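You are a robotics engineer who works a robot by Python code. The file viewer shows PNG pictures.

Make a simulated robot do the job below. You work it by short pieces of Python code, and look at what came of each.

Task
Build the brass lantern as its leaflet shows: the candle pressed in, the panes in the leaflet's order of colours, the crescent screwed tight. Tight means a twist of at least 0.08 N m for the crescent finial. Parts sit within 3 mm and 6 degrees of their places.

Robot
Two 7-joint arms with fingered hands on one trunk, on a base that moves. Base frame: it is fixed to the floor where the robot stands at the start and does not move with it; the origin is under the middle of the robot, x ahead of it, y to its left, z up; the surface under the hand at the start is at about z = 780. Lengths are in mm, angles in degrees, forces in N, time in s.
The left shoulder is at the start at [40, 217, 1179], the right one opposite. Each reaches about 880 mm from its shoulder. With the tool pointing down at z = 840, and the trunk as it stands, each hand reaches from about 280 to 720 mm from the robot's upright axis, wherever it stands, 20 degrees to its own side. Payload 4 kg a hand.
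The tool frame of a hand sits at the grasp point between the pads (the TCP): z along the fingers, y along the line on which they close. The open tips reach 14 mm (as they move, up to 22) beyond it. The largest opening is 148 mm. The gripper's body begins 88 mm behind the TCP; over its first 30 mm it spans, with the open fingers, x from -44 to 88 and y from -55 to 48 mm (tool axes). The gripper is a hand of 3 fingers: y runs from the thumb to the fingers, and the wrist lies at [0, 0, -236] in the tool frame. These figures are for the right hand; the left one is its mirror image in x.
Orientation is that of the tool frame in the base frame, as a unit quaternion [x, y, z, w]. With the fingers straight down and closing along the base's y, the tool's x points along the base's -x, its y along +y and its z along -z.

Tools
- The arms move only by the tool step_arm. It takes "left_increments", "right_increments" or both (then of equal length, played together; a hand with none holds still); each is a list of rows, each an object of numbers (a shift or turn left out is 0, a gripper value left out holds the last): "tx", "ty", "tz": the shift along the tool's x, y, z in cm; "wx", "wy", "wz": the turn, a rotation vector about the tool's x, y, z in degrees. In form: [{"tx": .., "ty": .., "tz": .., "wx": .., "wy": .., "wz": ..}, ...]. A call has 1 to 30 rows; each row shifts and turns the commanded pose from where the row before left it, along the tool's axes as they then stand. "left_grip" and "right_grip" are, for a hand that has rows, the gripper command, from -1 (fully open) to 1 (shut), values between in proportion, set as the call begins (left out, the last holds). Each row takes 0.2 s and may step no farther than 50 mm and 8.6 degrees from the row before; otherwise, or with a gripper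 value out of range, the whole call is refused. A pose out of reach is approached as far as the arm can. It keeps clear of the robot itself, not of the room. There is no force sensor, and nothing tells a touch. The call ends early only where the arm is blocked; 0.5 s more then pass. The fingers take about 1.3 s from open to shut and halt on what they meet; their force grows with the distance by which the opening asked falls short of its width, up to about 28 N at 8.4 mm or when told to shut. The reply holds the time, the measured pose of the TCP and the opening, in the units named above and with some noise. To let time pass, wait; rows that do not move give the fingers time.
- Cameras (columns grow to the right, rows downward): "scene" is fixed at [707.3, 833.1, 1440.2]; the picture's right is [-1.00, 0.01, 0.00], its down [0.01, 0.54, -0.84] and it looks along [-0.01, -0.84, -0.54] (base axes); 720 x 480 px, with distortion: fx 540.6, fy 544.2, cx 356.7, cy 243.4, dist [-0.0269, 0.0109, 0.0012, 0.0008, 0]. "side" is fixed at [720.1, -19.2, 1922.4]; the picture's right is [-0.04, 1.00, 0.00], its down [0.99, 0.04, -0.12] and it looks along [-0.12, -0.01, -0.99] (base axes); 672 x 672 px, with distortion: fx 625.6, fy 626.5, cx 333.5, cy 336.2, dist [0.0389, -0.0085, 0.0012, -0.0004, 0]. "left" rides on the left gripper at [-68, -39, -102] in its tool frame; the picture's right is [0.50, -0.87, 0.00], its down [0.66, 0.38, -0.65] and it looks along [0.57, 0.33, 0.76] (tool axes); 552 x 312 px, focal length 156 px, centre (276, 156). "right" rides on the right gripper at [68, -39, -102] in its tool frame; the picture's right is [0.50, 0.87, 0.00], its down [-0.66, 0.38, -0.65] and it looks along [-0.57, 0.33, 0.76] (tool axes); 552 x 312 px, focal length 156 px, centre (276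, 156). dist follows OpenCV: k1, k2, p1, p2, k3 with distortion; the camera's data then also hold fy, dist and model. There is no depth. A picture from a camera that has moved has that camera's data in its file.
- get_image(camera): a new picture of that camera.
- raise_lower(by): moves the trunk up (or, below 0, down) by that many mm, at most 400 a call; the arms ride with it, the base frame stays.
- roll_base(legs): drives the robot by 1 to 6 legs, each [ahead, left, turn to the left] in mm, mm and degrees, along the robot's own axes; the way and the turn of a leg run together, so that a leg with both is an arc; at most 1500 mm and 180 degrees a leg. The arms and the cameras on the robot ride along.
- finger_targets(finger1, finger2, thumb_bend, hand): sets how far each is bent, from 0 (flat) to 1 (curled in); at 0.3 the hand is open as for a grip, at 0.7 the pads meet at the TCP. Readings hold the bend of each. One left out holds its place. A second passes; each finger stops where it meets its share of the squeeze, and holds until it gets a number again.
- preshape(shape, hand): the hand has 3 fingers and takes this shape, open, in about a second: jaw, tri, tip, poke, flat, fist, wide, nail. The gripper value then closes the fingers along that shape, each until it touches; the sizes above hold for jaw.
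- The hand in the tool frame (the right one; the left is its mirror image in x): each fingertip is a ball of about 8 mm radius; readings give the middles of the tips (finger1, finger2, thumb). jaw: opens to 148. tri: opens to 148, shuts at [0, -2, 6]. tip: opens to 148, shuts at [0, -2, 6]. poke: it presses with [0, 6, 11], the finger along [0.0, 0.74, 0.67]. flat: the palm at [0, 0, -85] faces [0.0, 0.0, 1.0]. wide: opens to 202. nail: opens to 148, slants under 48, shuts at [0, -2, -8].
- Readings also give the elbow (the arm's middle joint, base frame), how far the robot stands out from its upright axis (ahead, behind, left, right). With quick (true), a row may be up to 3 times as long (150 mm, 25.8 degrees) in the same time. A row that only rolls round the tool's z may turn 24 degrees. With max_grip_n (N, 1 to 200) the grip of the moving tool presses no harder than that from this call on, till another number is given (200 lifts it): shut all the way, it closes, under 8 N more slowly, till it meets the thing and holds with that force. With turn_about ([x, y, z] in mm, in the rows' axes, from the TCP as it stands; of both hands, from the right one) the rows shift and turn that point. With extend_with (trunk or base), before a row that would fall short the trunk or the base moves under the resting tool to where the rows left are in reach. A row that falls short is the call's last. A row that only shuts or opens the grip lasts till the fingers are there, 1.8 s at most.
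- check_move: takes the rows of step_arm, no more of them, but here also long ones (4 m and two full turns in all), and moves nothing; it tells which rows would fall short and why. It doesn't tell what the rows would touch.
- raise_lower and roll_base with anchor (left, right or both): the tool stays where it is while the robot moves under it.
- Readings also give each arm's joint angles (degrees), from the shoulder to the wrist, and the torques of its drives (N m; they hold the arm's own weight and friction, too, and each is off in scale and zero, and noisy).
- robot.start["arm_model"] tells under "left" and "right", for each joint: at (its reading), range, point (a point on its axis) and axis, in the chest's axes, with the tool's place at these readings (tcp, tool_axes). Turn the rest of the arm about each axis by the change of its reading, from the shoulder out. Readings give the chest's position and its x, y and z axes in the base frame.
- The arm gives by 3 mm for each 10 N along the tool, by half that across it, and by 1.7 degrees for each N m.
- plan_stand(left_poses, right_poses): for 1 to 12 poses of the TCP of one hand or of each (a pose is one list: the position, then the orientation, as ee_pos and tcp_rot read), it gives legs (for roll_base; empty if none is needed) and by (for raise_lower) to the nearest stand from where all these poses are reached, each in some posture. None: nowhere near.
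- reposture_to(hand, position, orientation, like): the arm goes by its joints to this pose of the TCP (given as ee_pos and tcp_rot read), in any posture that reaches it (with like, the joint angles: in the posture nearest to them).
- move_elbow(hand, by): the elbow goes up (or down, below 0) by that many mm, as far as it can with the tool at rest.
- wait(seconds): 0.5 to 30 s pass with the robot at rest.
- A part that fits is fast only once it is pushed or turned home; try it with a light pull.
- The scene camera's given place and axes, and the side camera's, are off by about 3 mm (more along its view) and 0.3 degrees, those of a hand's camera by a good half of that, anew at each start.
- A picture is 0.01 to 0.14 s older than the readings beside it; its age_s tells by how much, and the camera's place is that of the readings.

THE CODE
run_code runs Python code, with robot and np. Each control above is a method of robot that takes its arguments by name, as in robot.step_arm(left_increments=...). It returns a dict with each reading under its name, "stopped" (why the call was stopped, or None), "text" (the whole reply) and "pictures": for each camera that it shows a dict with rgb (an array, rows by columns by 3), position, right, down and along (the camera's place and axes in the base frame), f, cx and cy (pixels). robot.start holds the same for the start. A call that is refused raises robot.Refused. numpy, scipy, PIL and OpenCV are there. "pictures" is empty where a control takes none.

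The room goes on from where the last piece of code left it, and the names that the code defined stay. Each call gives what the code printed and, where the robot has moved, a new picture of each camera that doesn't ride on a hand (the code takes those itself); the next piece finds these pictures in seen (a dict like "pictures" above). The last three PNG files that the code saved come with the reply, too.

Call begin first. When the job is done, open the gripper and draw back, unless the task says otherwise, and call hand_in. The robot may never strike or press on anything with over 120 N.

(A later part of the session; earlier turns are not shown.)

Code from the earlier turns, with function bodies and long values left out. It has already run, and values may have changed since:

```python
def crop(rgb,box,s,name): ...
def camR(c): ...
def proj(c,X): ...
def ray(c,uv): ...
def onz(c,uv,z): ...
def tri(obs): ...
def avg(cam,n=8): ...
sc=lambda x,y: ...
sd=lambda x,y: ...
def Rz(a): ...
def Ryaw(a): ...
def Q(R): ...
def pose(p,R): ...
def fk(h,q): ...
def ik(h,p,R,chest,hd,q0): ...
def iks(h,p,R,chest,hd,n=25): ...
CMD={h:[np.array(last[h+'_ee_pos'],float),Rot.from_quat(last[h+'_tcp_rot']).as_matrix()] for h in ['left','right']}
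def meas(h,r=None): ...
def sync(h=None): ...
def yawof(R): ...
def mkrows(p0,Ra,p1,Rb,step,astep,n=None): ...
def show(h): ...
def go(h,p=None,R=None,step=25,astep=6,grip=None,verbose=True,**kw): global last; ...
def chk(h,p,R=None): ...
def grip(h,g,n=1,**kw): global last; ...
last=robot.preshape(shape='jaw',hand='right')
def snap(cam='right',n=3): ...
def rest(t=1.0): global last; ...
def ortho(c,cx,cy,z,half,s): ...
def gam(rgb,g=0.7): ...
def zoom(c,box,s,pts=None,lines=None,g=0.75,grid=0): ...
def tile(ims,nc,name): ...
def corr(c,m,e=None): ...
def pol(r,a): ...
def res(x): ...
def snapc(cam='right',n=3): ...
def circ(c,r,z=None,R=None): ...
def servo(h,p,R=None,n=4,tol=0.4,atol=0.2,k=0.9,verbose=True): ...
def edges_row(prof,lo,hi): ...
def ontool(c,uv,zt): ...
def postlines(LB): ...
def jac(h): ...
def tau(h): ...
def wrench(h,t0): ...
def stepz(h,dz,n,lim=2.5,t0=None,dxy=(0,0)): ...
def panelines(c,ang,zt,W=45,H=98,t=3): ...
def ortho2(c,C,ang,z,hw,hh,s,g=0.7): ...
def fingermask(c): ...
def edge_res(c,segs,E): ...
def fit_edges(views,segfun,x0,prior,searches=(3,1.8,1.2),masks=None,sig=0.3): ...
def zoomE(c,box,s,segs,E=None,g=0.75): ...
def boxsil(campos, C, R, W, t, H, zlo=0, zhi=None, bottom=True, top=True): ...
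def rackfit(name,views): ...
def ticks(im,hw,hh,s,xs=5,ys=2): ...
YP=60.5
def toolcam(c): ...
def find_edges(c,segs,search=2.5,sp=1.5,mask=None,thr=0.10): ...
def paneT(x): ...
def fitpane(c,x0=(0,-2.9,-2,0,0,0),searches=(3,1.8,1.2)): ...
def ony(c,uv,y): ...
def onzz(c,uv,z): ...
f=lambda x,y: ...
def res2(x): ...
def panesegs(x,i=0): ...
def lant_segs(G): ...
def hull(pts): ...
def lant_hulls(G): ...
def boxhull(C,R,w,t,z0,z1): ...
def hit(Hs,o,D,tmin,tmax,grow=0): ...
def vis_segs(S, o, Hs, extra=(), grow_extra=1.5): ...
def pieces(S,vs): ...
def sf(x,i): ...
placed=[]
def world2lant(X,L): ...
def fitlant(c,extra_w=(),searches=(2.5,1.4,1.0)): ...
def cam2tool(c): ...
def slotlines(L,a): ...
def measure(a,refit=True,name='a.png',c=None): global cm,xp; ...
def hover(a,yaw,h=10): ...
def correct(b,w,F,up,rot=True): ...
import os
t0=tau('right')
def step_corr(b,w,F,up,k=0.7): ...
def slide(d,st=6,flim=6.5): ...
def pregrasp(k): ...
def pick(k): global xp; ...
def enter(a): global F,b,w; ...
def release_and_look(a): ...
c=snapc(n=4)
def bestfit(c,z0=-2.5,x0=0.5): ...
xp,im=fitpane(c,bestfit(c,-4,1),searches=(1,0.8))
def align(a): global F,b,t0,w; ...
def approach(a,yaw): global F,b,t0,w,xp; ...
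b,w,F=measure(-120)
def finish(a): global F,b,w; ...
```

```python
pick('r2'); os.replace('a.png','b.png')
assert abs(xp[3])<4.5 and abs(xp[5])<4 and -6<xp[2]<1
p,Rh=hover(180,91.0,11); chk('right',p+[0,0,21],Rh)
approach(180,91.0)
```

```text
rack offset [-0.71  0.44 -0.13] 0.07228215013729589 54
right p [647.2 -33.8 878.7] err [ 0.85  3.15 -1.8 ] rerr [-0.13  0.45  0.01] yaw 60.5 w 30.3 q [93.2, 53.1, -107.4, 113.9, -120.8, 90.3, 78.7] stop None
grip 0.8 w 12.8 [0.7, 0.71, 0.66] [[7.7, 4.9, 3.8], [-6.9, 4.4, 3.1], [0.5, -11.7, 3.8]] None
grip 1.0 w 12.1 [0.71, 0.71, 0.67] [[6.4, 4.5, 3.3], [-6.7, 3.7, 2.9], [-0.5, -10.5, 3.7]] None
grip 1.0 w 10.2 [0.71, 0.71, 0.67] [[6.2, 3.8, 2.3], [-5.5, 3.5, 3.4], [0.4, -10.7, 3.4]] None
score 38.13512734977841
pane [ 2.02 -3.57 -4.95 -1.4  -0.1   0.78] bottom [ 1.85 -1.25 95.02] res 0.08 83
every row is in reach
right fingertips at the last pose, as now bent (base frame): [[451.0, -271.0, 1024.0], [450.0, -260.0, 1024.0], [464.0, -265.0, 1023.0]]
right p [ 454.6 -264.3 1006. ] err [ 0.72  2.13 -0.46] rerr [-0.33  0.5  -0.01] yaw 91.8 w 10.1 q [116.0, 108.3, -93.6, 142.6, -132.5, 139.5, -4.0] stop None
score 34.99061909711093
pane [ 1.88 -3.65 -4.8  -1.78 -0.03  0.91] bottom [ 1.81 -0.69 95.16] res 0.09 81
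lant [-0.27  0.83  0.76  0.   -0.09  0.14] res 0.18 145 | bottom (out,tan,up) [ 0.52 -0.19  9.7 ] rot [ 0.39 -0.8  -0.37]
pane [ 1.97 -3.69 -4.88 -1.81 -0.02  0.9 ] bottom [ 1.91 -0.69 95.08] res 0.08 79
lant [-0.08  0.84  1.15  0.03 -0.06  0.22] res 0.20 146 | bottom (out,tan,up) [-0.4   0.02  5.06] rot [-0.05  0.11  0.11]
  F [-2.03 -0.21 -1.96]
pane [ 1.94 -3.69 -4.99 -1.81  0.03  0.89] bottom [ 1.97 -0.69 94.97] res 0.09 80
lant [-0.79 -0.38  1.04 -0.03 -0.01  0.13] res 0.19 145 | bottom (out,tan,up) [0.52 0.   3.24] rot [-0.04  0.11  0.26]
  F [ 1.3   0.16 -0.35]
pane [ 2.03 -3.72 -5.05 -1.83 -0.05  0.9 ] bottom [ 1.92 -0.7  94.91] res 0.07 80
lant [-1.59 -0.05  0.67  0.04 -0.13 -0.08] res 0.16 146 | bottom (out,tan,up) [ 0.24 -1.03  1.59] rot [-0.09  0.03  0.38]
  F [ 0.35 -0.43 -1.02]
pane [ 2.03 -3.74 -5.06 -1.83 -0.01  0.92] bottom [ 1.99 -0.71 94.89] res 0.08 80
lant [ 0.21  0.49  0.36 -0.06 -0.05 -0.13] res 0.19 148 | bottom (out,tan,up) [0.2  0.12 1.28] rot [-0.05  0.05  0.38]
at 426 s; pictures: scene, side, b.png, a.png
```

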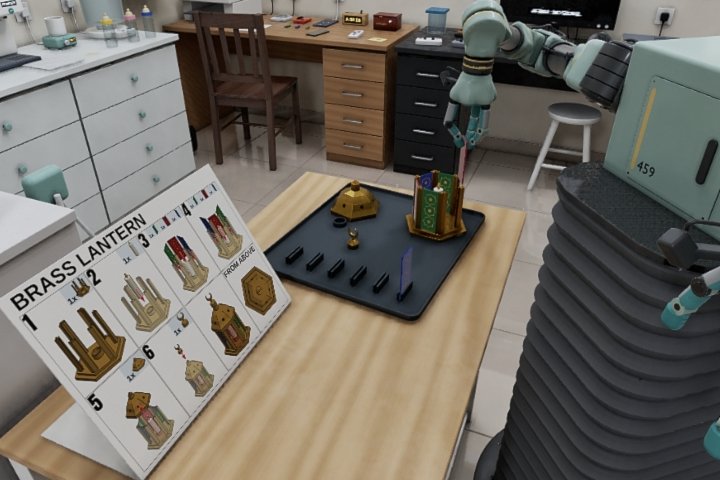

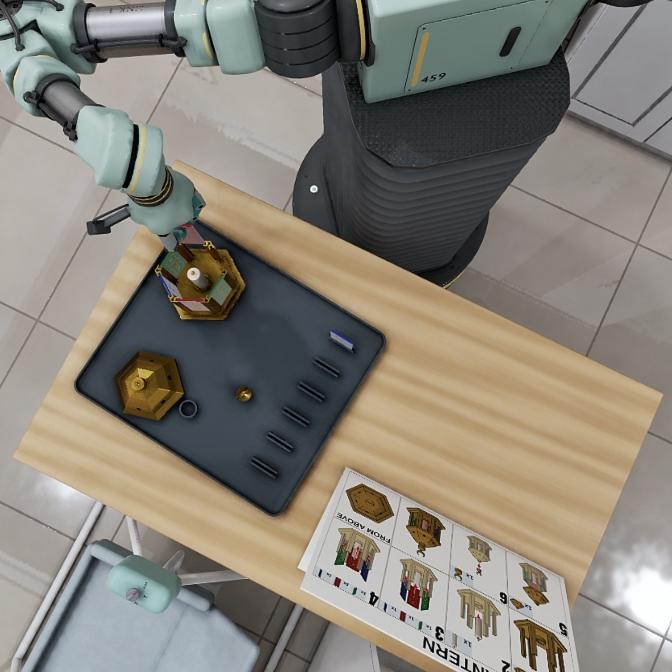

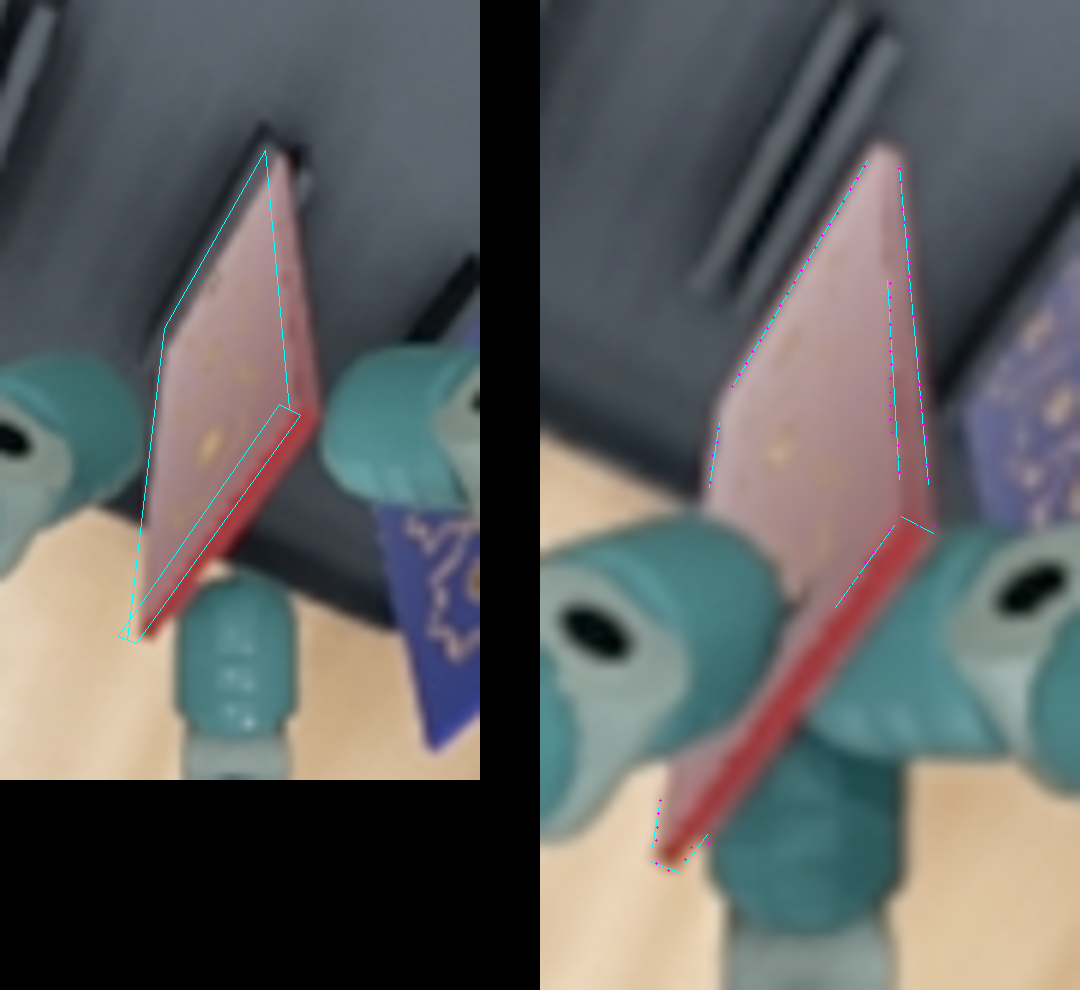

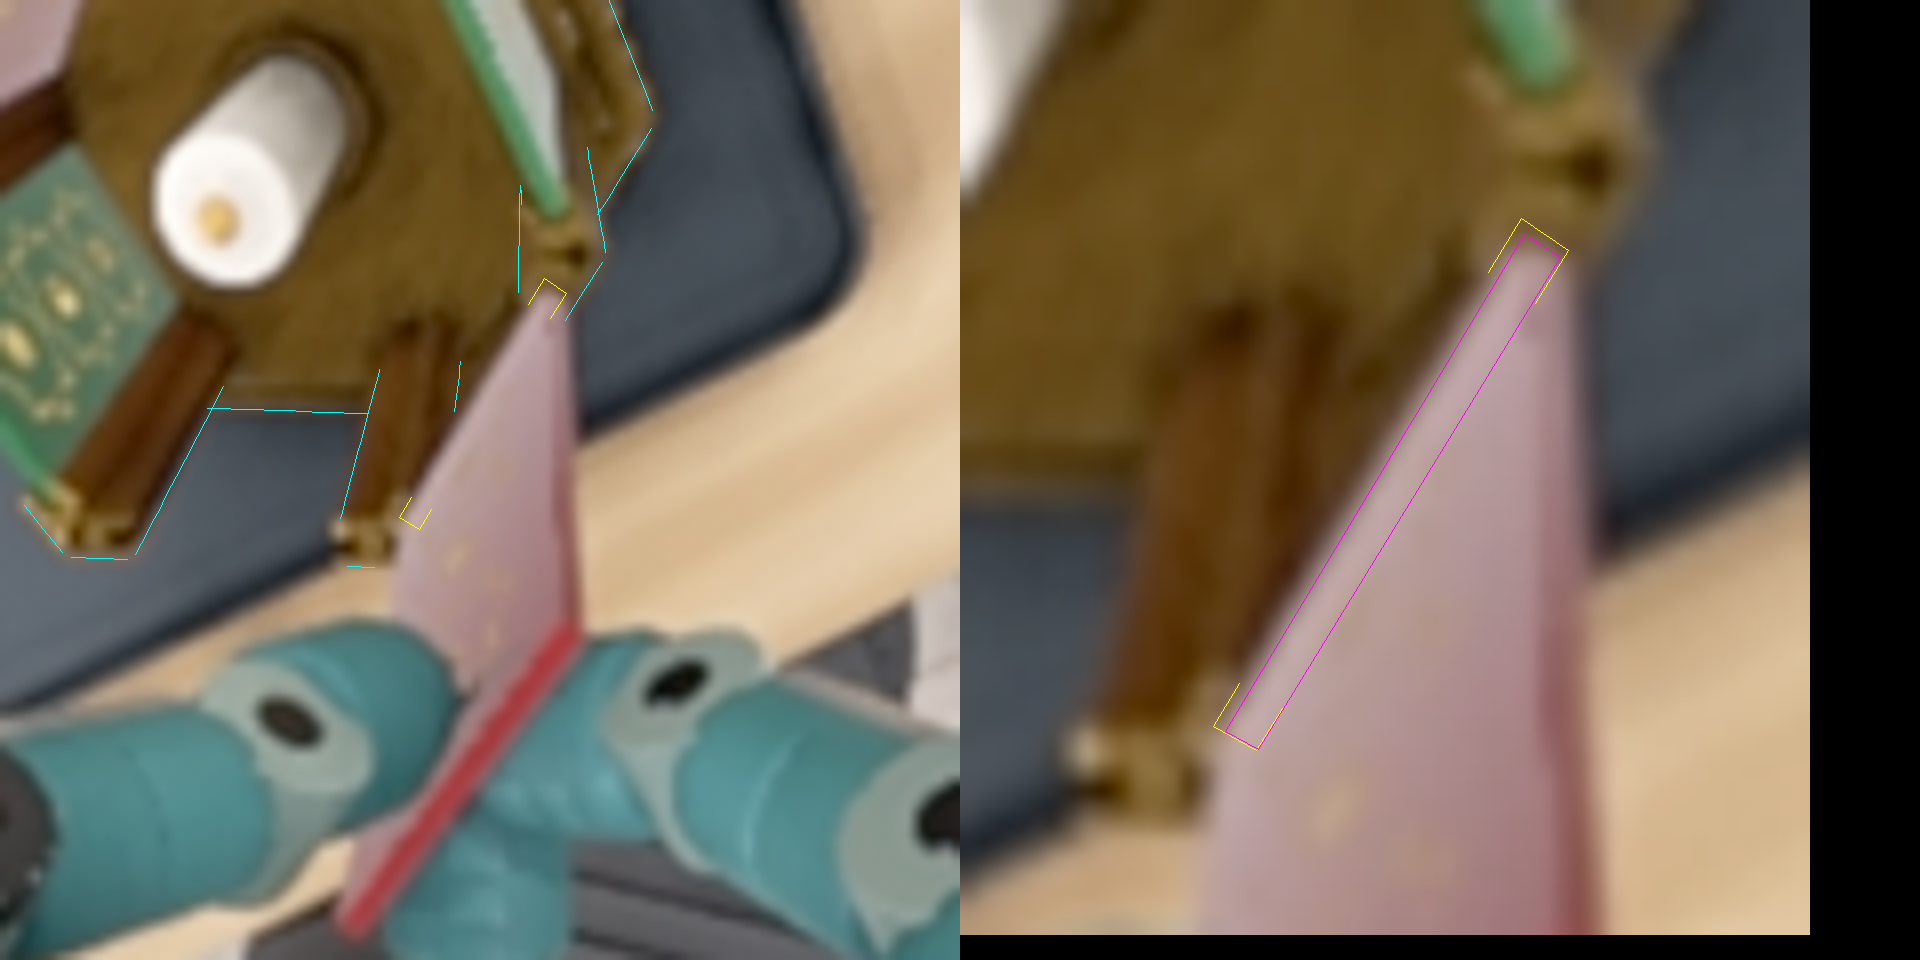

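```python
p0,Ra=CMD['right']
print(robot.check_move(right_increments=mkrows(p0,Ra,p0+[0,0,-80],Ra,5,8))['text'])
show('right'); print(last['chest position'])
q=np.array(last['right_joint angles'])
for dz in (0,-40,-60,-80):
    print(dz,ik('right',p0+[0,0,dz],Ra,np.array(last['chest position']),15.1,q))
```

```text
every row is in reach
right fingertips at the last pose, as now bent (base frame): [[450.0, -272.0, 914.0], [449.0, -261.0, 914.0], [464.0, -266.0, 914.0]]
right p [ 453.8 -266.1  997.7] err [0.59 1.65 0.29] rerr [-0.32  0.25  0.12] yaw 92.3 w 10.1 q [116.2, 110.0, -95.3, 143.3, -132.5, 136.6, -3.7] stop None
[152.9, 112.7, 1184.9]
0 (array([ 116.11,  110.18,  -95.95,  142.51, -132.59,  135.86,   -4.04]), np.float64(4.545562795840079e-06))
-40 (array([ 116.88,  112.68, -106.02,  143.32, -135.36,  127.37,   -0.4 ]), np.float64(5.705264640176939e-05))
-60 (array([ 117.35,  113.68, -111.18,  143.27, -137.18,  123.42,    1.16]), np.float64(8.358015643829035e-05))
-80 (array([ 118.03,  114.55, -116.45,  142.92, -139.19,  119.69,    2.55]), np.float64(0.00011088468295798692))
at 426 s; pictures: scene, side
```

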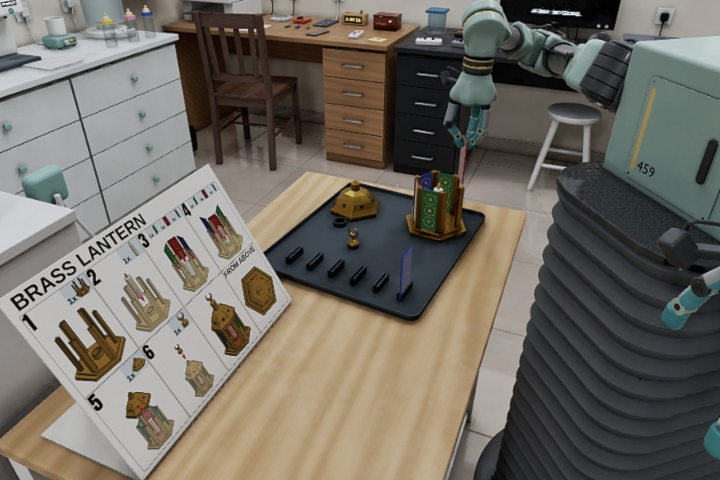

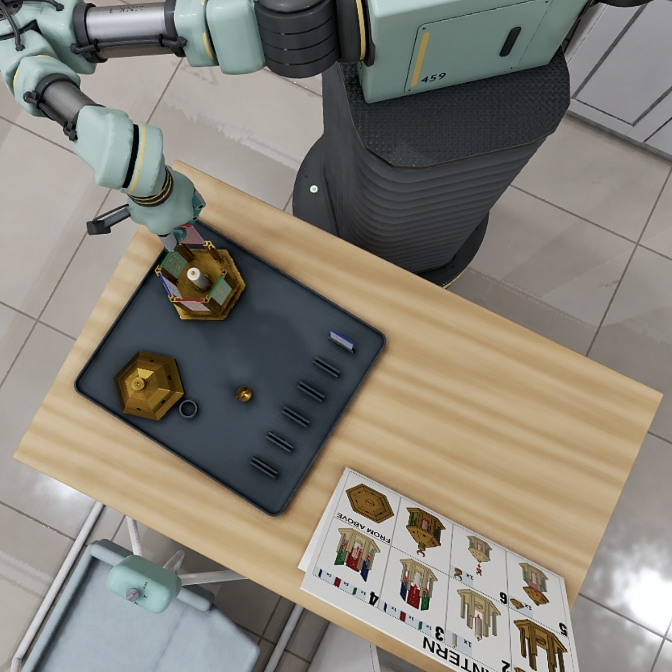

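```python
go('right',CMD['right'][0]+[0,0,40],step=6,verbose=False)
last=robot.roll_base(legs=[[-45,0,0]]); rest(3); rest(1); print(last['robot x, y, heading'],last['stopped'])
sync(); CMD['right'][1]=Rz(yawof(CMD['right'][1])-yawof(Ra))@Ra; show('right')
p,Rh=hover(180,91.0,12)
go('right',p+[0,0,20],Rh,step=8,verbose=False); go('right',p,step=6); rest(1)
c=snapc(n=4); xp=bestfit(c,xp[2],xp[0]); b,w,F=measure(180,c=c)
print('read-cmd',meas('right')[0]-CMD['right'][0],'cam-cmd',cam2tool(c)[0]-CMD['right'][0])
```

```text
[110.9, 100.8, 14.8] None
right p [ 411.2 -277.6 1037.5] err [0. 0. 0.] rerr [-0.23  0.17 -0.  ] yaw 92.1 w 10.1 q [110.2, 106.3, -79.9, 140.7, -129.2, 144.9, -7.5] stop None
right p [ 454.8 -267.1 1005.8] err [ 1.09 -0.67 -1.52] rerr [-0.5   0.2   0.18] yaw 92.1 w 10.1 q [108.1, 101.1, -89.3, 137.2, -128.2, 131.3, 2.2] stop None
score 33.01356576804858
pane [ 2.06 -3.74 -5.06 -1.98 -0.12  1.  ] bottom [ 1.84 -0.45 94.89] res 0.10 79
lant [ 0.17 -0.09  0.76 -0.1  -0.07  0.05] res 0.21 142 | bottom (out,tan,up) [0.52 1.23 9.81] rot [ 0.32 -0.32  0.16]
read-cmd [ 0.99 -0.67 -1.52] cam-cmd [ 0.96 -1.02 -0.49]
at 437 s; pictures: scene, side, a.png
```

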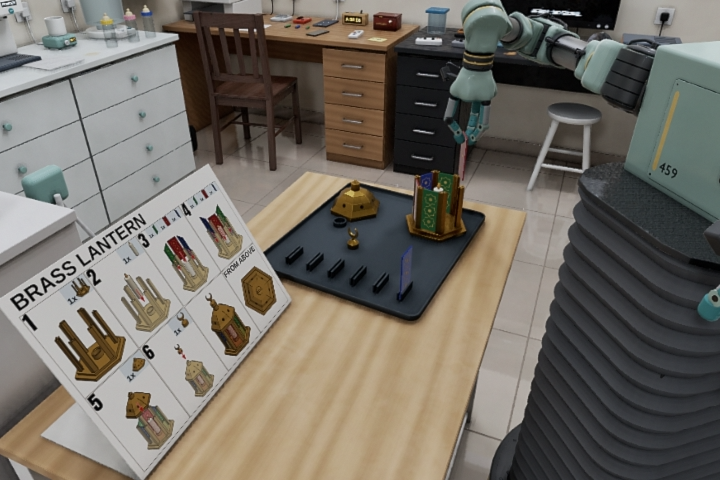

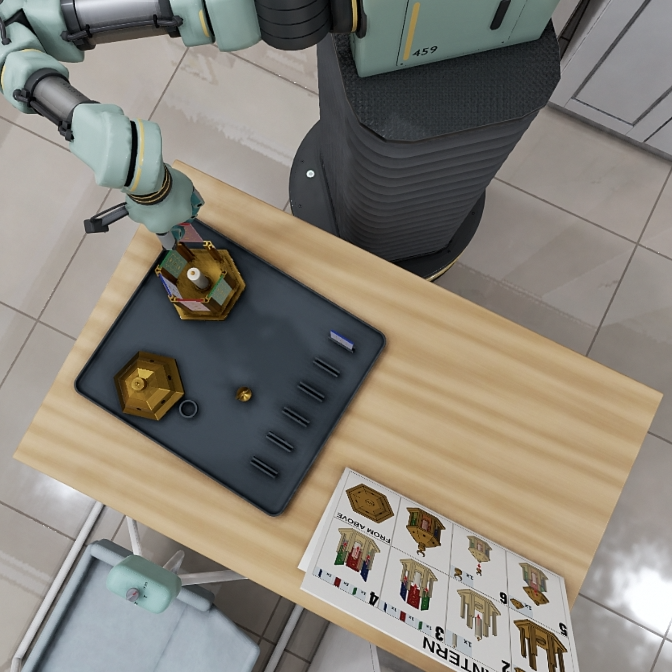

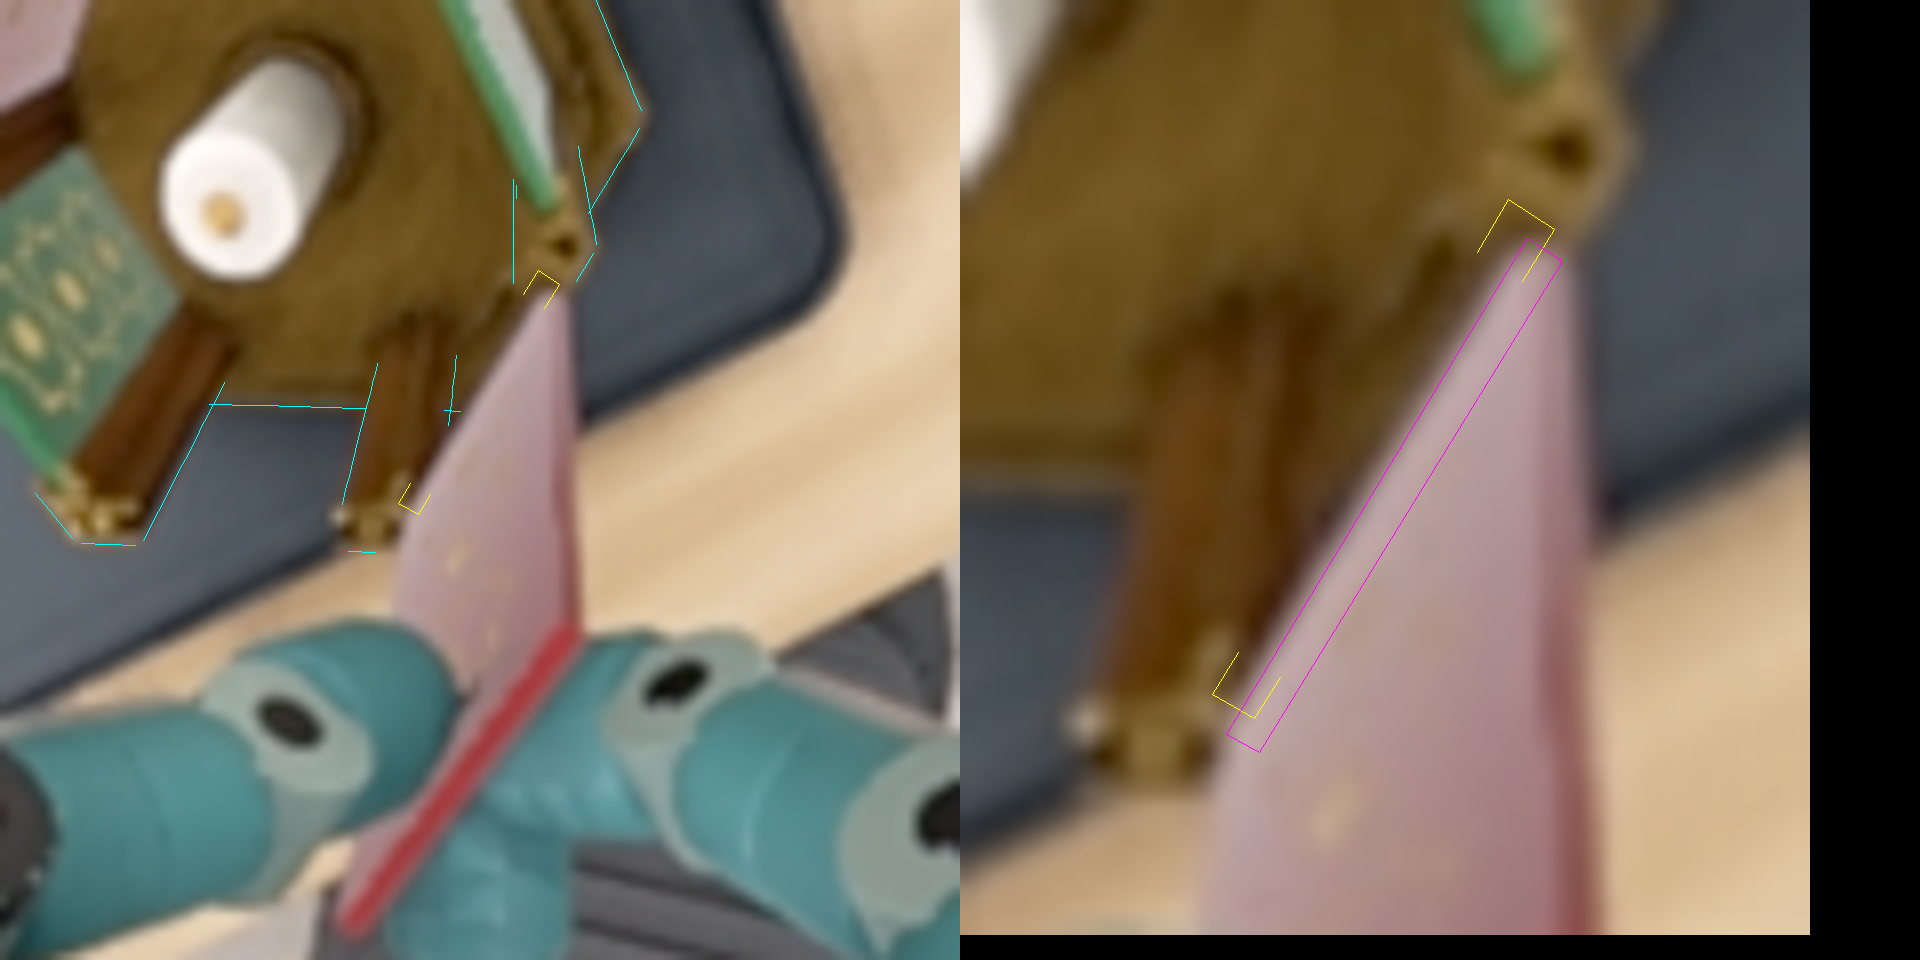

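```python
align(180)
if np.abs(b[:2]).max()<0.65 and enter(180): print(finish(180))
```

```text
pane [ 2.1  -3.76 -5.14 -1.98 -0.12  1.02] bottom [ 1.87 -0.48 94.8 ] res 0.11 81
lant [-0.27  0.69  0.82 -0.11 -0.09 -0.04] res 0.16 143 | bottom (out,tan,up) [0.51 0.49 5.59] rot [ 0.28 -0.33  0.22]
  F [-0.12 -0.78  1.09]
pane [ 2.17 -3.81 -5.28 -1.99 -0.13  0.96] bottom [ 1.94 -0.52 94.66] res 0.09 80
lant [-0.01  0.69  0.06 -0.   -0.03 -0.06] res 0.17 147 | bottom (out,tan,up) [ 0.25 -0.32  3.16] rot [ 0.3  -0.31  0.3 ]
  F [-0.66 -1.    0.99]
pane [ 2.15 -3.8  -5.29 -1.98 -0.09  1.  ] bottom [ 1.97 -0.53 94.65] res 0.10 79
lant [-0.46 -0.1   0.83 -0.03 -0.06  0.07] res 0.19 145 | bottom (out,tan,up) [-0.02  0.33  1.68] rot [ 0.3  -0.26  0.16]
  F [ 1.48  1.05 -0.63]
pane [ 2.24 -3.8  -5.27 -1.97 -0.23  1.05] bottom [ 1.83 -0.53 94.68] res 0.10 80
lant [ 0.78  1.26  0.05 -0.08 -0.18  0.08] res 0.18 147 | bottom (out,tan,up) [-0.24  0.06 -0.76] rot [ 0.26 -0.34  0.09]
  F [ 0.16 -0.26  0.61]
pane [ 2.16 -3.76 -5.17 -1.96 -0.11  1.  ] bottom [ 1.96 -0.51 94.78] res 0.09 81
lant [-0.04  0.46 -0.1  -0.02 -0.04 -0.04] res 0.22 146 | bottom (out,tan,up) [-0.27  0.34 -1.87] rot [ 0.35 -0.27  0.25]
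  F [-0.23 -0.6   1.99]
pane [ 2.12 -3.78 -5.19 -1.98 -0.07  1.03] bottom [ 1.97 -0.51 94.76] res 0.11 80
lant [-0.82  0.9   0.24  0.03 -0.14  0.04] res 0.20 145 | bottom (out,tan,up) [-0.4   0.35 -3.39] rot [ 0.4  -0.36  0.16]
  F [-0.29 -0.94  1.5 ]
pane [ 2.1  -3.74 -5.15 -1.87 -0.04  0.98] bottom [ 2.   -0.63 94.79] res 0.07 81
lant [ 1.03  0.7   0.27 -0.03 -0.26 -0.29] res 0.16 145 | bottom (out,tan,up) [ 0.49  0.76 -5.18] rot [ 0.4  -0.21  0.46]
[[-0.9, -0.8, 1.0], [2.3, -0.6, 3.2]]
[[0.3, 0.1, 1.8], [3.1, 0.7, 2.5], [2.2, -0.6, 3.0], [4.4, 0.9, 3.6], [4.4, 0.1, 2.6], [5.1, 1.0, 3.0], [5.4, 1.1, 3.6], [5.9, 0.9, 3.0], [5.0, 0.9, 2.5], [5.8, 0.5, 3.4], [7.6, -0.4, 2.8]]
lant [ 0.26 -0.1  -0.19  0.25 -0.44  0.04] res 0.21 226 | bottom (out,tan,up) [  0.51   0.21 -75.44] rot [ 0.54 -0.51  0.22]
right p [ 453.8 -266.5  919. ] err [-0.66 -1.66 -1.29] rerr [-0.33 -0.12  0.27] yaw 92.2 w 10.0 q [101.3, 103.1, -103.3, 138.9, -130.0, 108.9, 13.9] stop None
grip 0.7 w 23.4 [0.64, 0.65, 0.64] [[16.3, 9.3, 6.5], [-16.2, 9.8, 5.7], [0.6, -18.5, 6.2]] None
grip 0.0 w 73.8 [0.5, 0.5, 0.5] [[37.5, 22.7, 5.5], [-39.6, 22.4, 6.3], [0.3, -44.6, 5.8]] None
True
at 461 s; pictures: scene, side, a.png
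```

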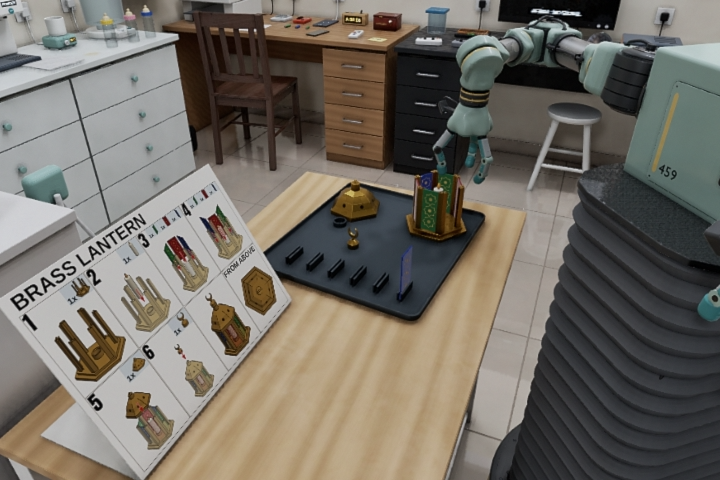

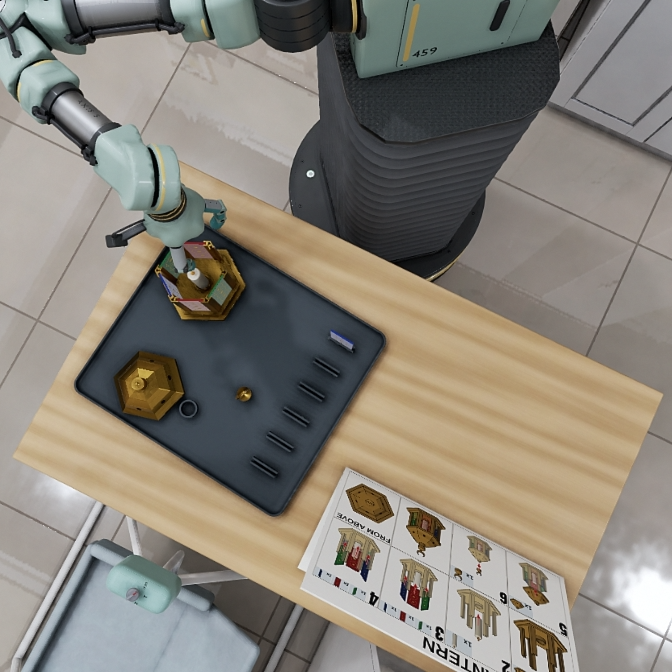

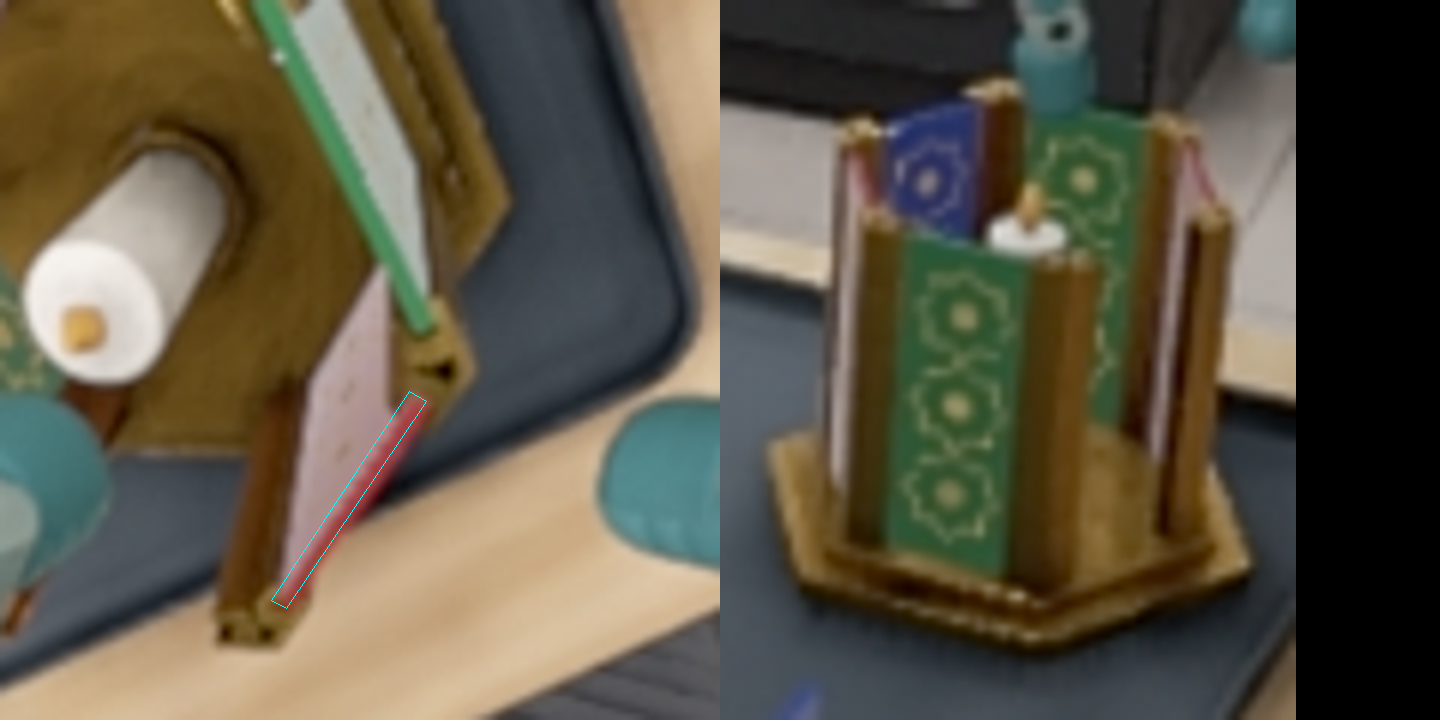

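```python
BIAS=np.array([0.7,-0.6,-0.5])
pick('b2'); os.replace('a.png','b.png')
assert abs(xp[3])<4.5 and abs(xp[5])<4 and -6<xp[2]<1
approach(120,211.0)
```

```text
rack offset [ 0.81 -0.44 -0.01] 0.14851988135326225 44
right p [600.1 -12.2 879.4] err [-1.07 -0.92 -2.6 ] rerr [-0.33  0.34  0.17] yaw 60.7 w 29.0 q [84.0, 49.2, -93.1, 113.5, -128.5, 102.4, 77.2] stop None
grip 0.8 w 15.1 [0.71, 0.71, 0.66] [[7.8, 5.0, 2.9], [-8.4, 4.8, 3.3], [-0.2, -12.1, 4.5]] None
grip 1.0 w 3.5 [0.7, 0.7, 0.67] [[6.4, 4.2, 7.2], [-6.2, 2.2, 7.2], [-0.4, -14.5, 5.9]] None
grip 1.0 w 4.0 [0.71, 0.71, 0.67] [[5.8, 2.3, 5.1], [-4.0, 1.9, 6.0], [0.3, -10.9, 5.6]] None
score 37.60665696522692
pane [-1.5  -3.54 -1.93  0.69  3.96 -2.04] bottom [ 5.03 -4.8  97.83] res 0.12 83
right p [ 484.8 -227.2 1010.2] err [ 0.56  1.07 -0.8 ] rerr [-0.53  0.26  0.26] yaw -150.8 w 4.0 q [121.9, 88.1, -107.6, 132.8, -125.6, 130.8, -105.8] stop None
score 30.620362851328863
pane [-2.25 -4.33 -3.65 -1.3   0.86  0.65] bottom [-0.84 -2.17 96.31] res 0.11 80
lant [-0.19  0.55 -0.35  0.02  0.06 -0.09] res 0.18 123 | bottom (out,tan,up) [-3.29  6.32 11.64] rot [ 3.37  2.24 -2.36]
pane [-1.49 -4.79 -5.18 -1.43  0.81  0.37] bottom [-0.16 -2.41 94.78] res 0.10 84
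lant [ 0.24 -0.54  0.35  0.02  0.01 -0.29] res 0.19 108 | bottom (out,tan,up) [ 0.02 -0.67  6.91] rot [0.15 0.28 0.51]
  F [0.3  1.21 0.01]
pane [-1.16 -4.99 -5.74 -1.49  0.54  0.46] bottom [-0.27 -2.53 94.22] res 0.09 82
lant [-0.46  0.56  0.5   0.05 -0.05  0.3 ] res 0.11 110 | bottom (out,tan,up) [-0.38 -0.11  3.63] rot [ 0.47  0.21 -0.25]
  F [ 1.15  1.43 -0.22]
pane [-1.16 -5.   -5.81 -1.49  0.53  0.46] bottom [-0.28 -2.54 94.16] res 0.11 82
lant [-0.84  0.53  0.95  0.04 -0.07 -0.02] res 0.22 110 | bottom (out,tan,up) [-0.48  0.05  1.05] rot [0.5  0.3  0.19]
  F [ 0.07 -0.6   0.49]
pane [-1.14 -5.   -5.82 -1.49  0.54  0.43] bottom [-0.25 -2.53 94.14] res 0.10 82
lant [-0.87  0.57  0.92  0.04 -0.05  0.02] res 0.29 110 | bottom (out,tan,up) [-0.54 -0.04  1.17] rot [0.47 0.31 0.18]
  F [1.01 1.12 0.5 ]
pane [-1.18 -4.98 -5.8  -1.48  0.58  0.42] bottom [-0.22 -2.53 94.16] res 0.10 82
lant [-0.86  0.64  0.87  0.04 -0.04  0.  ] res 0.28 110 | bottom (out,tan,up) [-0.51 -0.05  1.2 ] rot [0.43 0.3  0.22]
  F [-0.54  1.2  -0.33]
pane [-1.42 -4.91 -5.63 -1.45  0.73  0.51] bottom [-0.22 -2.51 94.33] res 0.09 82
lant [-0.85  0.6   0.99  0.04 -0.05 -0.02] res 0.27 110 | bottom (out,tan,up) [-0.57  0.01  0.91] rot [0.3  0.27 0.14]
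at 495 s; pictures: scene, side, b.png, a.png
```

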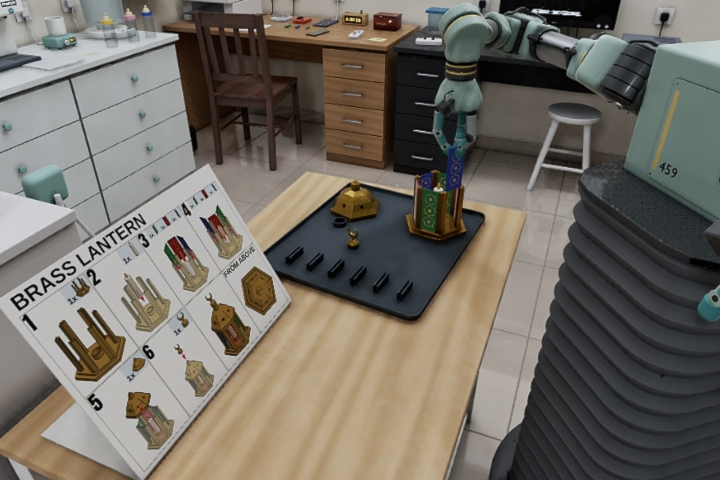

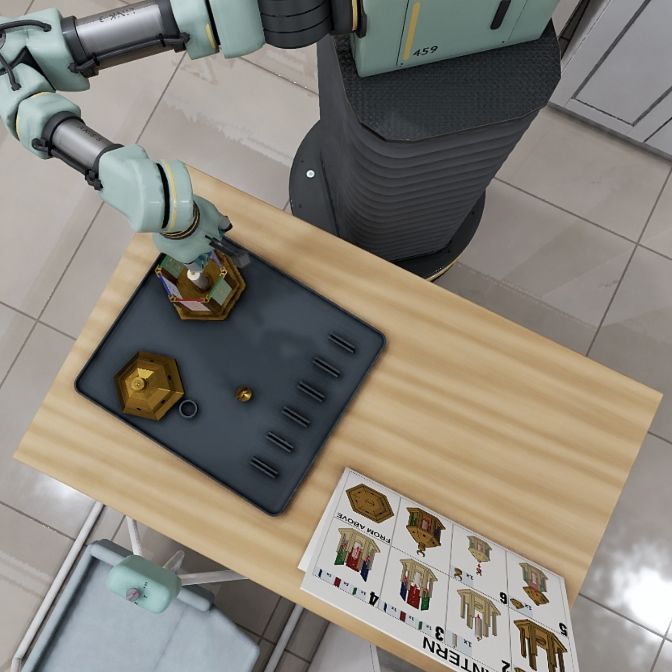

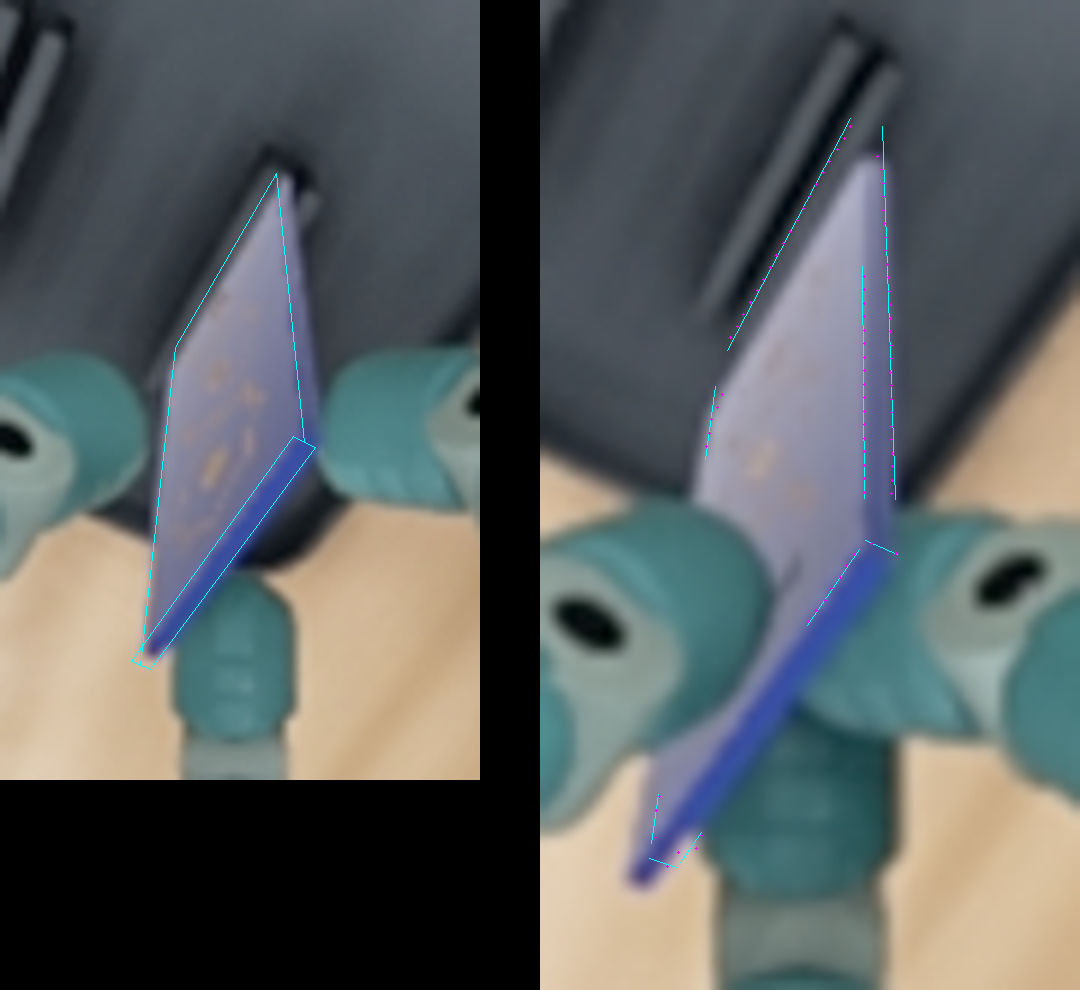

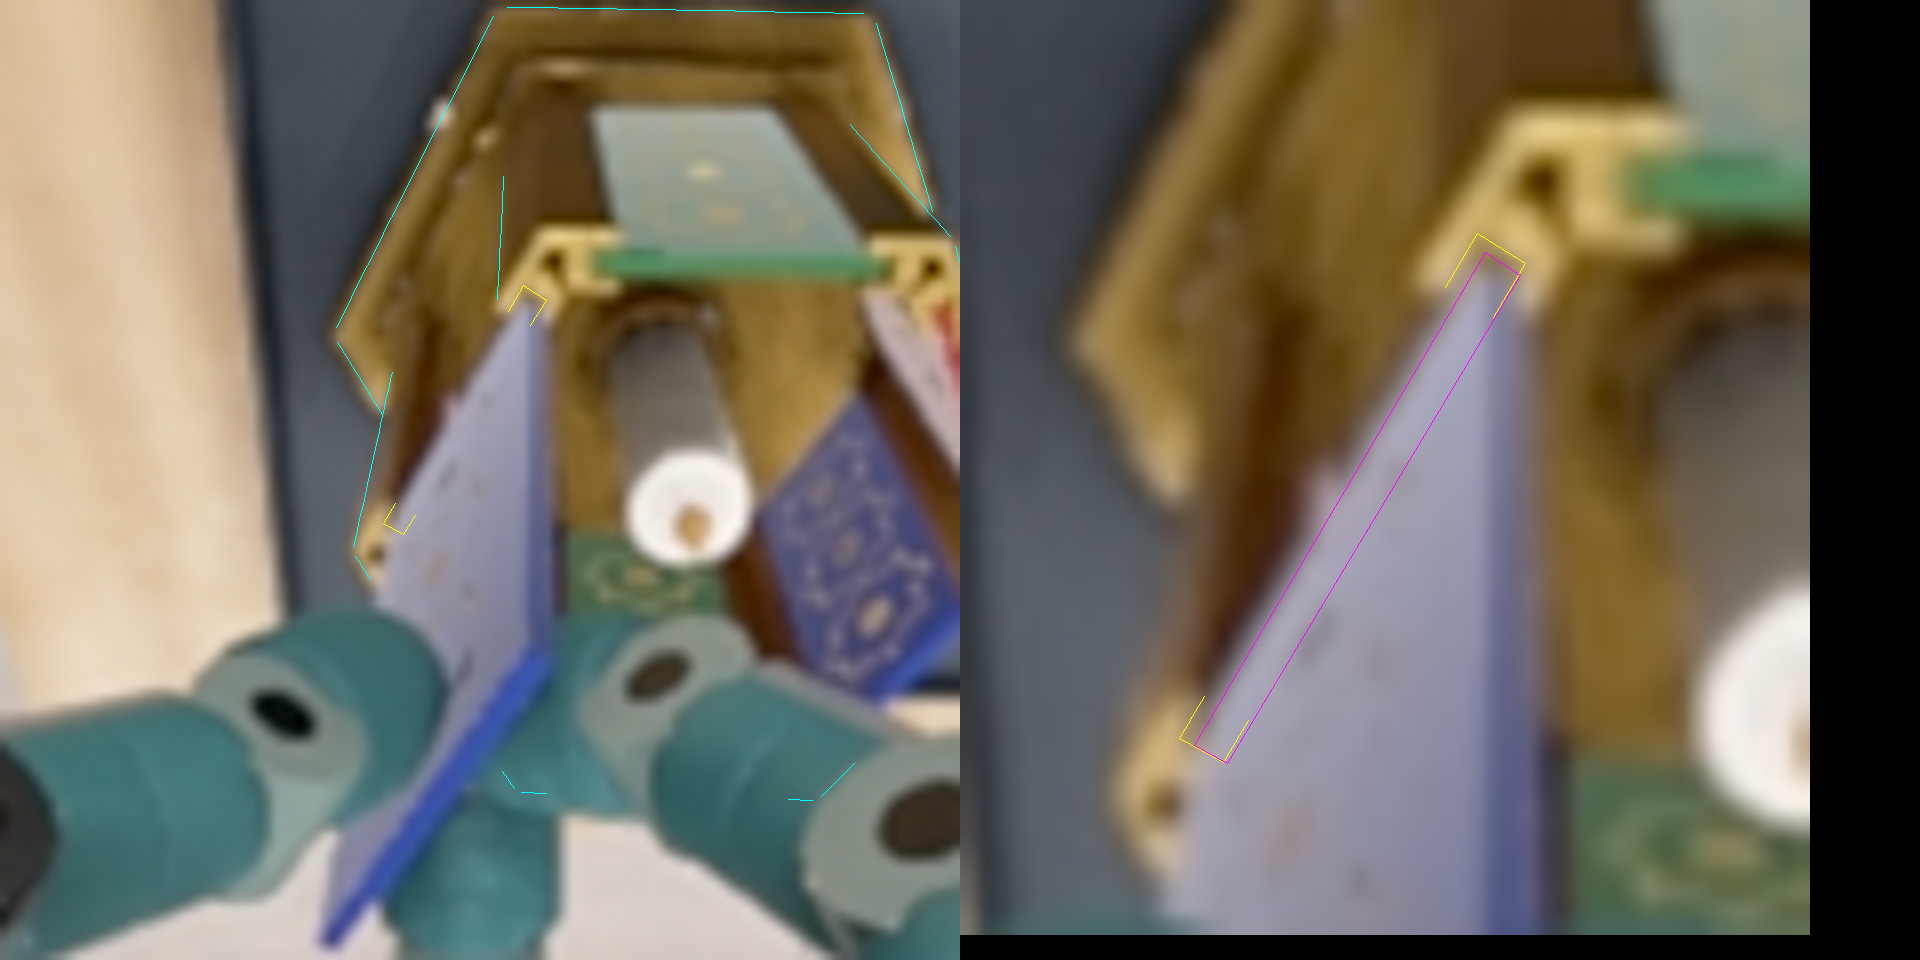

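```python
b[:2]=0
if enter(120): print(finish(120))
```

```text
F [1.77 1.78 0.1 ]
pane [-1.11 -5.   -5.82 -1.47  0.62  0.34] bottom [-0.08 -2.56 94.14] res 0.12 84
lant [-0.57  0.04 -0.41  0.01 -0.04 -0.19] res 0.20 107 | bottom (out,tan,up) [ 0.35 -0.68 -0.9 ] rot [0.36 0.25 0.4 ]
  F [ 0.05 -0.03  0.04]
pane [-1.22 -4.98 -5.78 -1.46  0.68  0.41] bottom [-0.09 -2.55 94.18] res 0.12 84
lant [-1.42 -0.44 -0.4   0.    0.04  0.18] res 0.12 106 | bottom (out,tan,up) [ 0.24 -0.63 -2.63] rot [ 0.25  0.32 -0.06]
  F [ 0.89  1.01 -0.74]
pane [-1.14 -5.   -5.81 -1.46  0.49  0.47] bottom [-0.34 -2.58 94.16] res 0.11 82
lant [-0.43  0.88 -1.24  0.03  0.01  0.38] res 0.10 108 | bottom (out,tan,up) [-0.34 -0.51 -4.58] rot [ 0.5   0.25 -0.34]
[[3.2, 0.8, 0.7], [2.8, 1.7, 2.0]]
[[2.8, 1.9, 0.1], [1.8, 1.3, 2.0], [3.5, 1.3, 2.0], [6.9, 2.0, 1.7], [3.4, 0.8, 2.4], [5.0, 2.1, 1.0], [5.5, 1.3, 1.8], [6.1, 1.6, 0.9], [7.1, 3.0, 1.7], [7.7, 4.3, 0.9], [7.0, 3.1, 0.7]]
lant [ 0.09 -0.65 -0.8  -0.02  0.02 -0.14] res 0.11 144 | bottom (out,tan,up) [ -0.21   1.05 -76.43] rot [0.4  0.3  0.19]
right p [ 484.4 -229.5  919.5] err [ 0.41 -1.59 -1.76] rerr [-0.56  0.12  0.21] yaw -148.4 w 4.0 q [110.3, 92.7, -114.9, 134.3, -126.1, 106.2, -98.4] stop None
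grip 0.7 w 22.3 [0.64, 0.64, 0.64] [[16.6, 8.6, 6.0], [-17.5, 10.1, 5.5], [-0.4, -19.6, 6.4]] None
grip 0.0 w 73.0 [0.5, 0.5, 0.5] [[38.1, 21.6, 5.9], [-38.8, 21.7, 6.1], [-0.2, -44.3, 6.3]] None
True
at 516 s; pictures: scene, side, a.png
```

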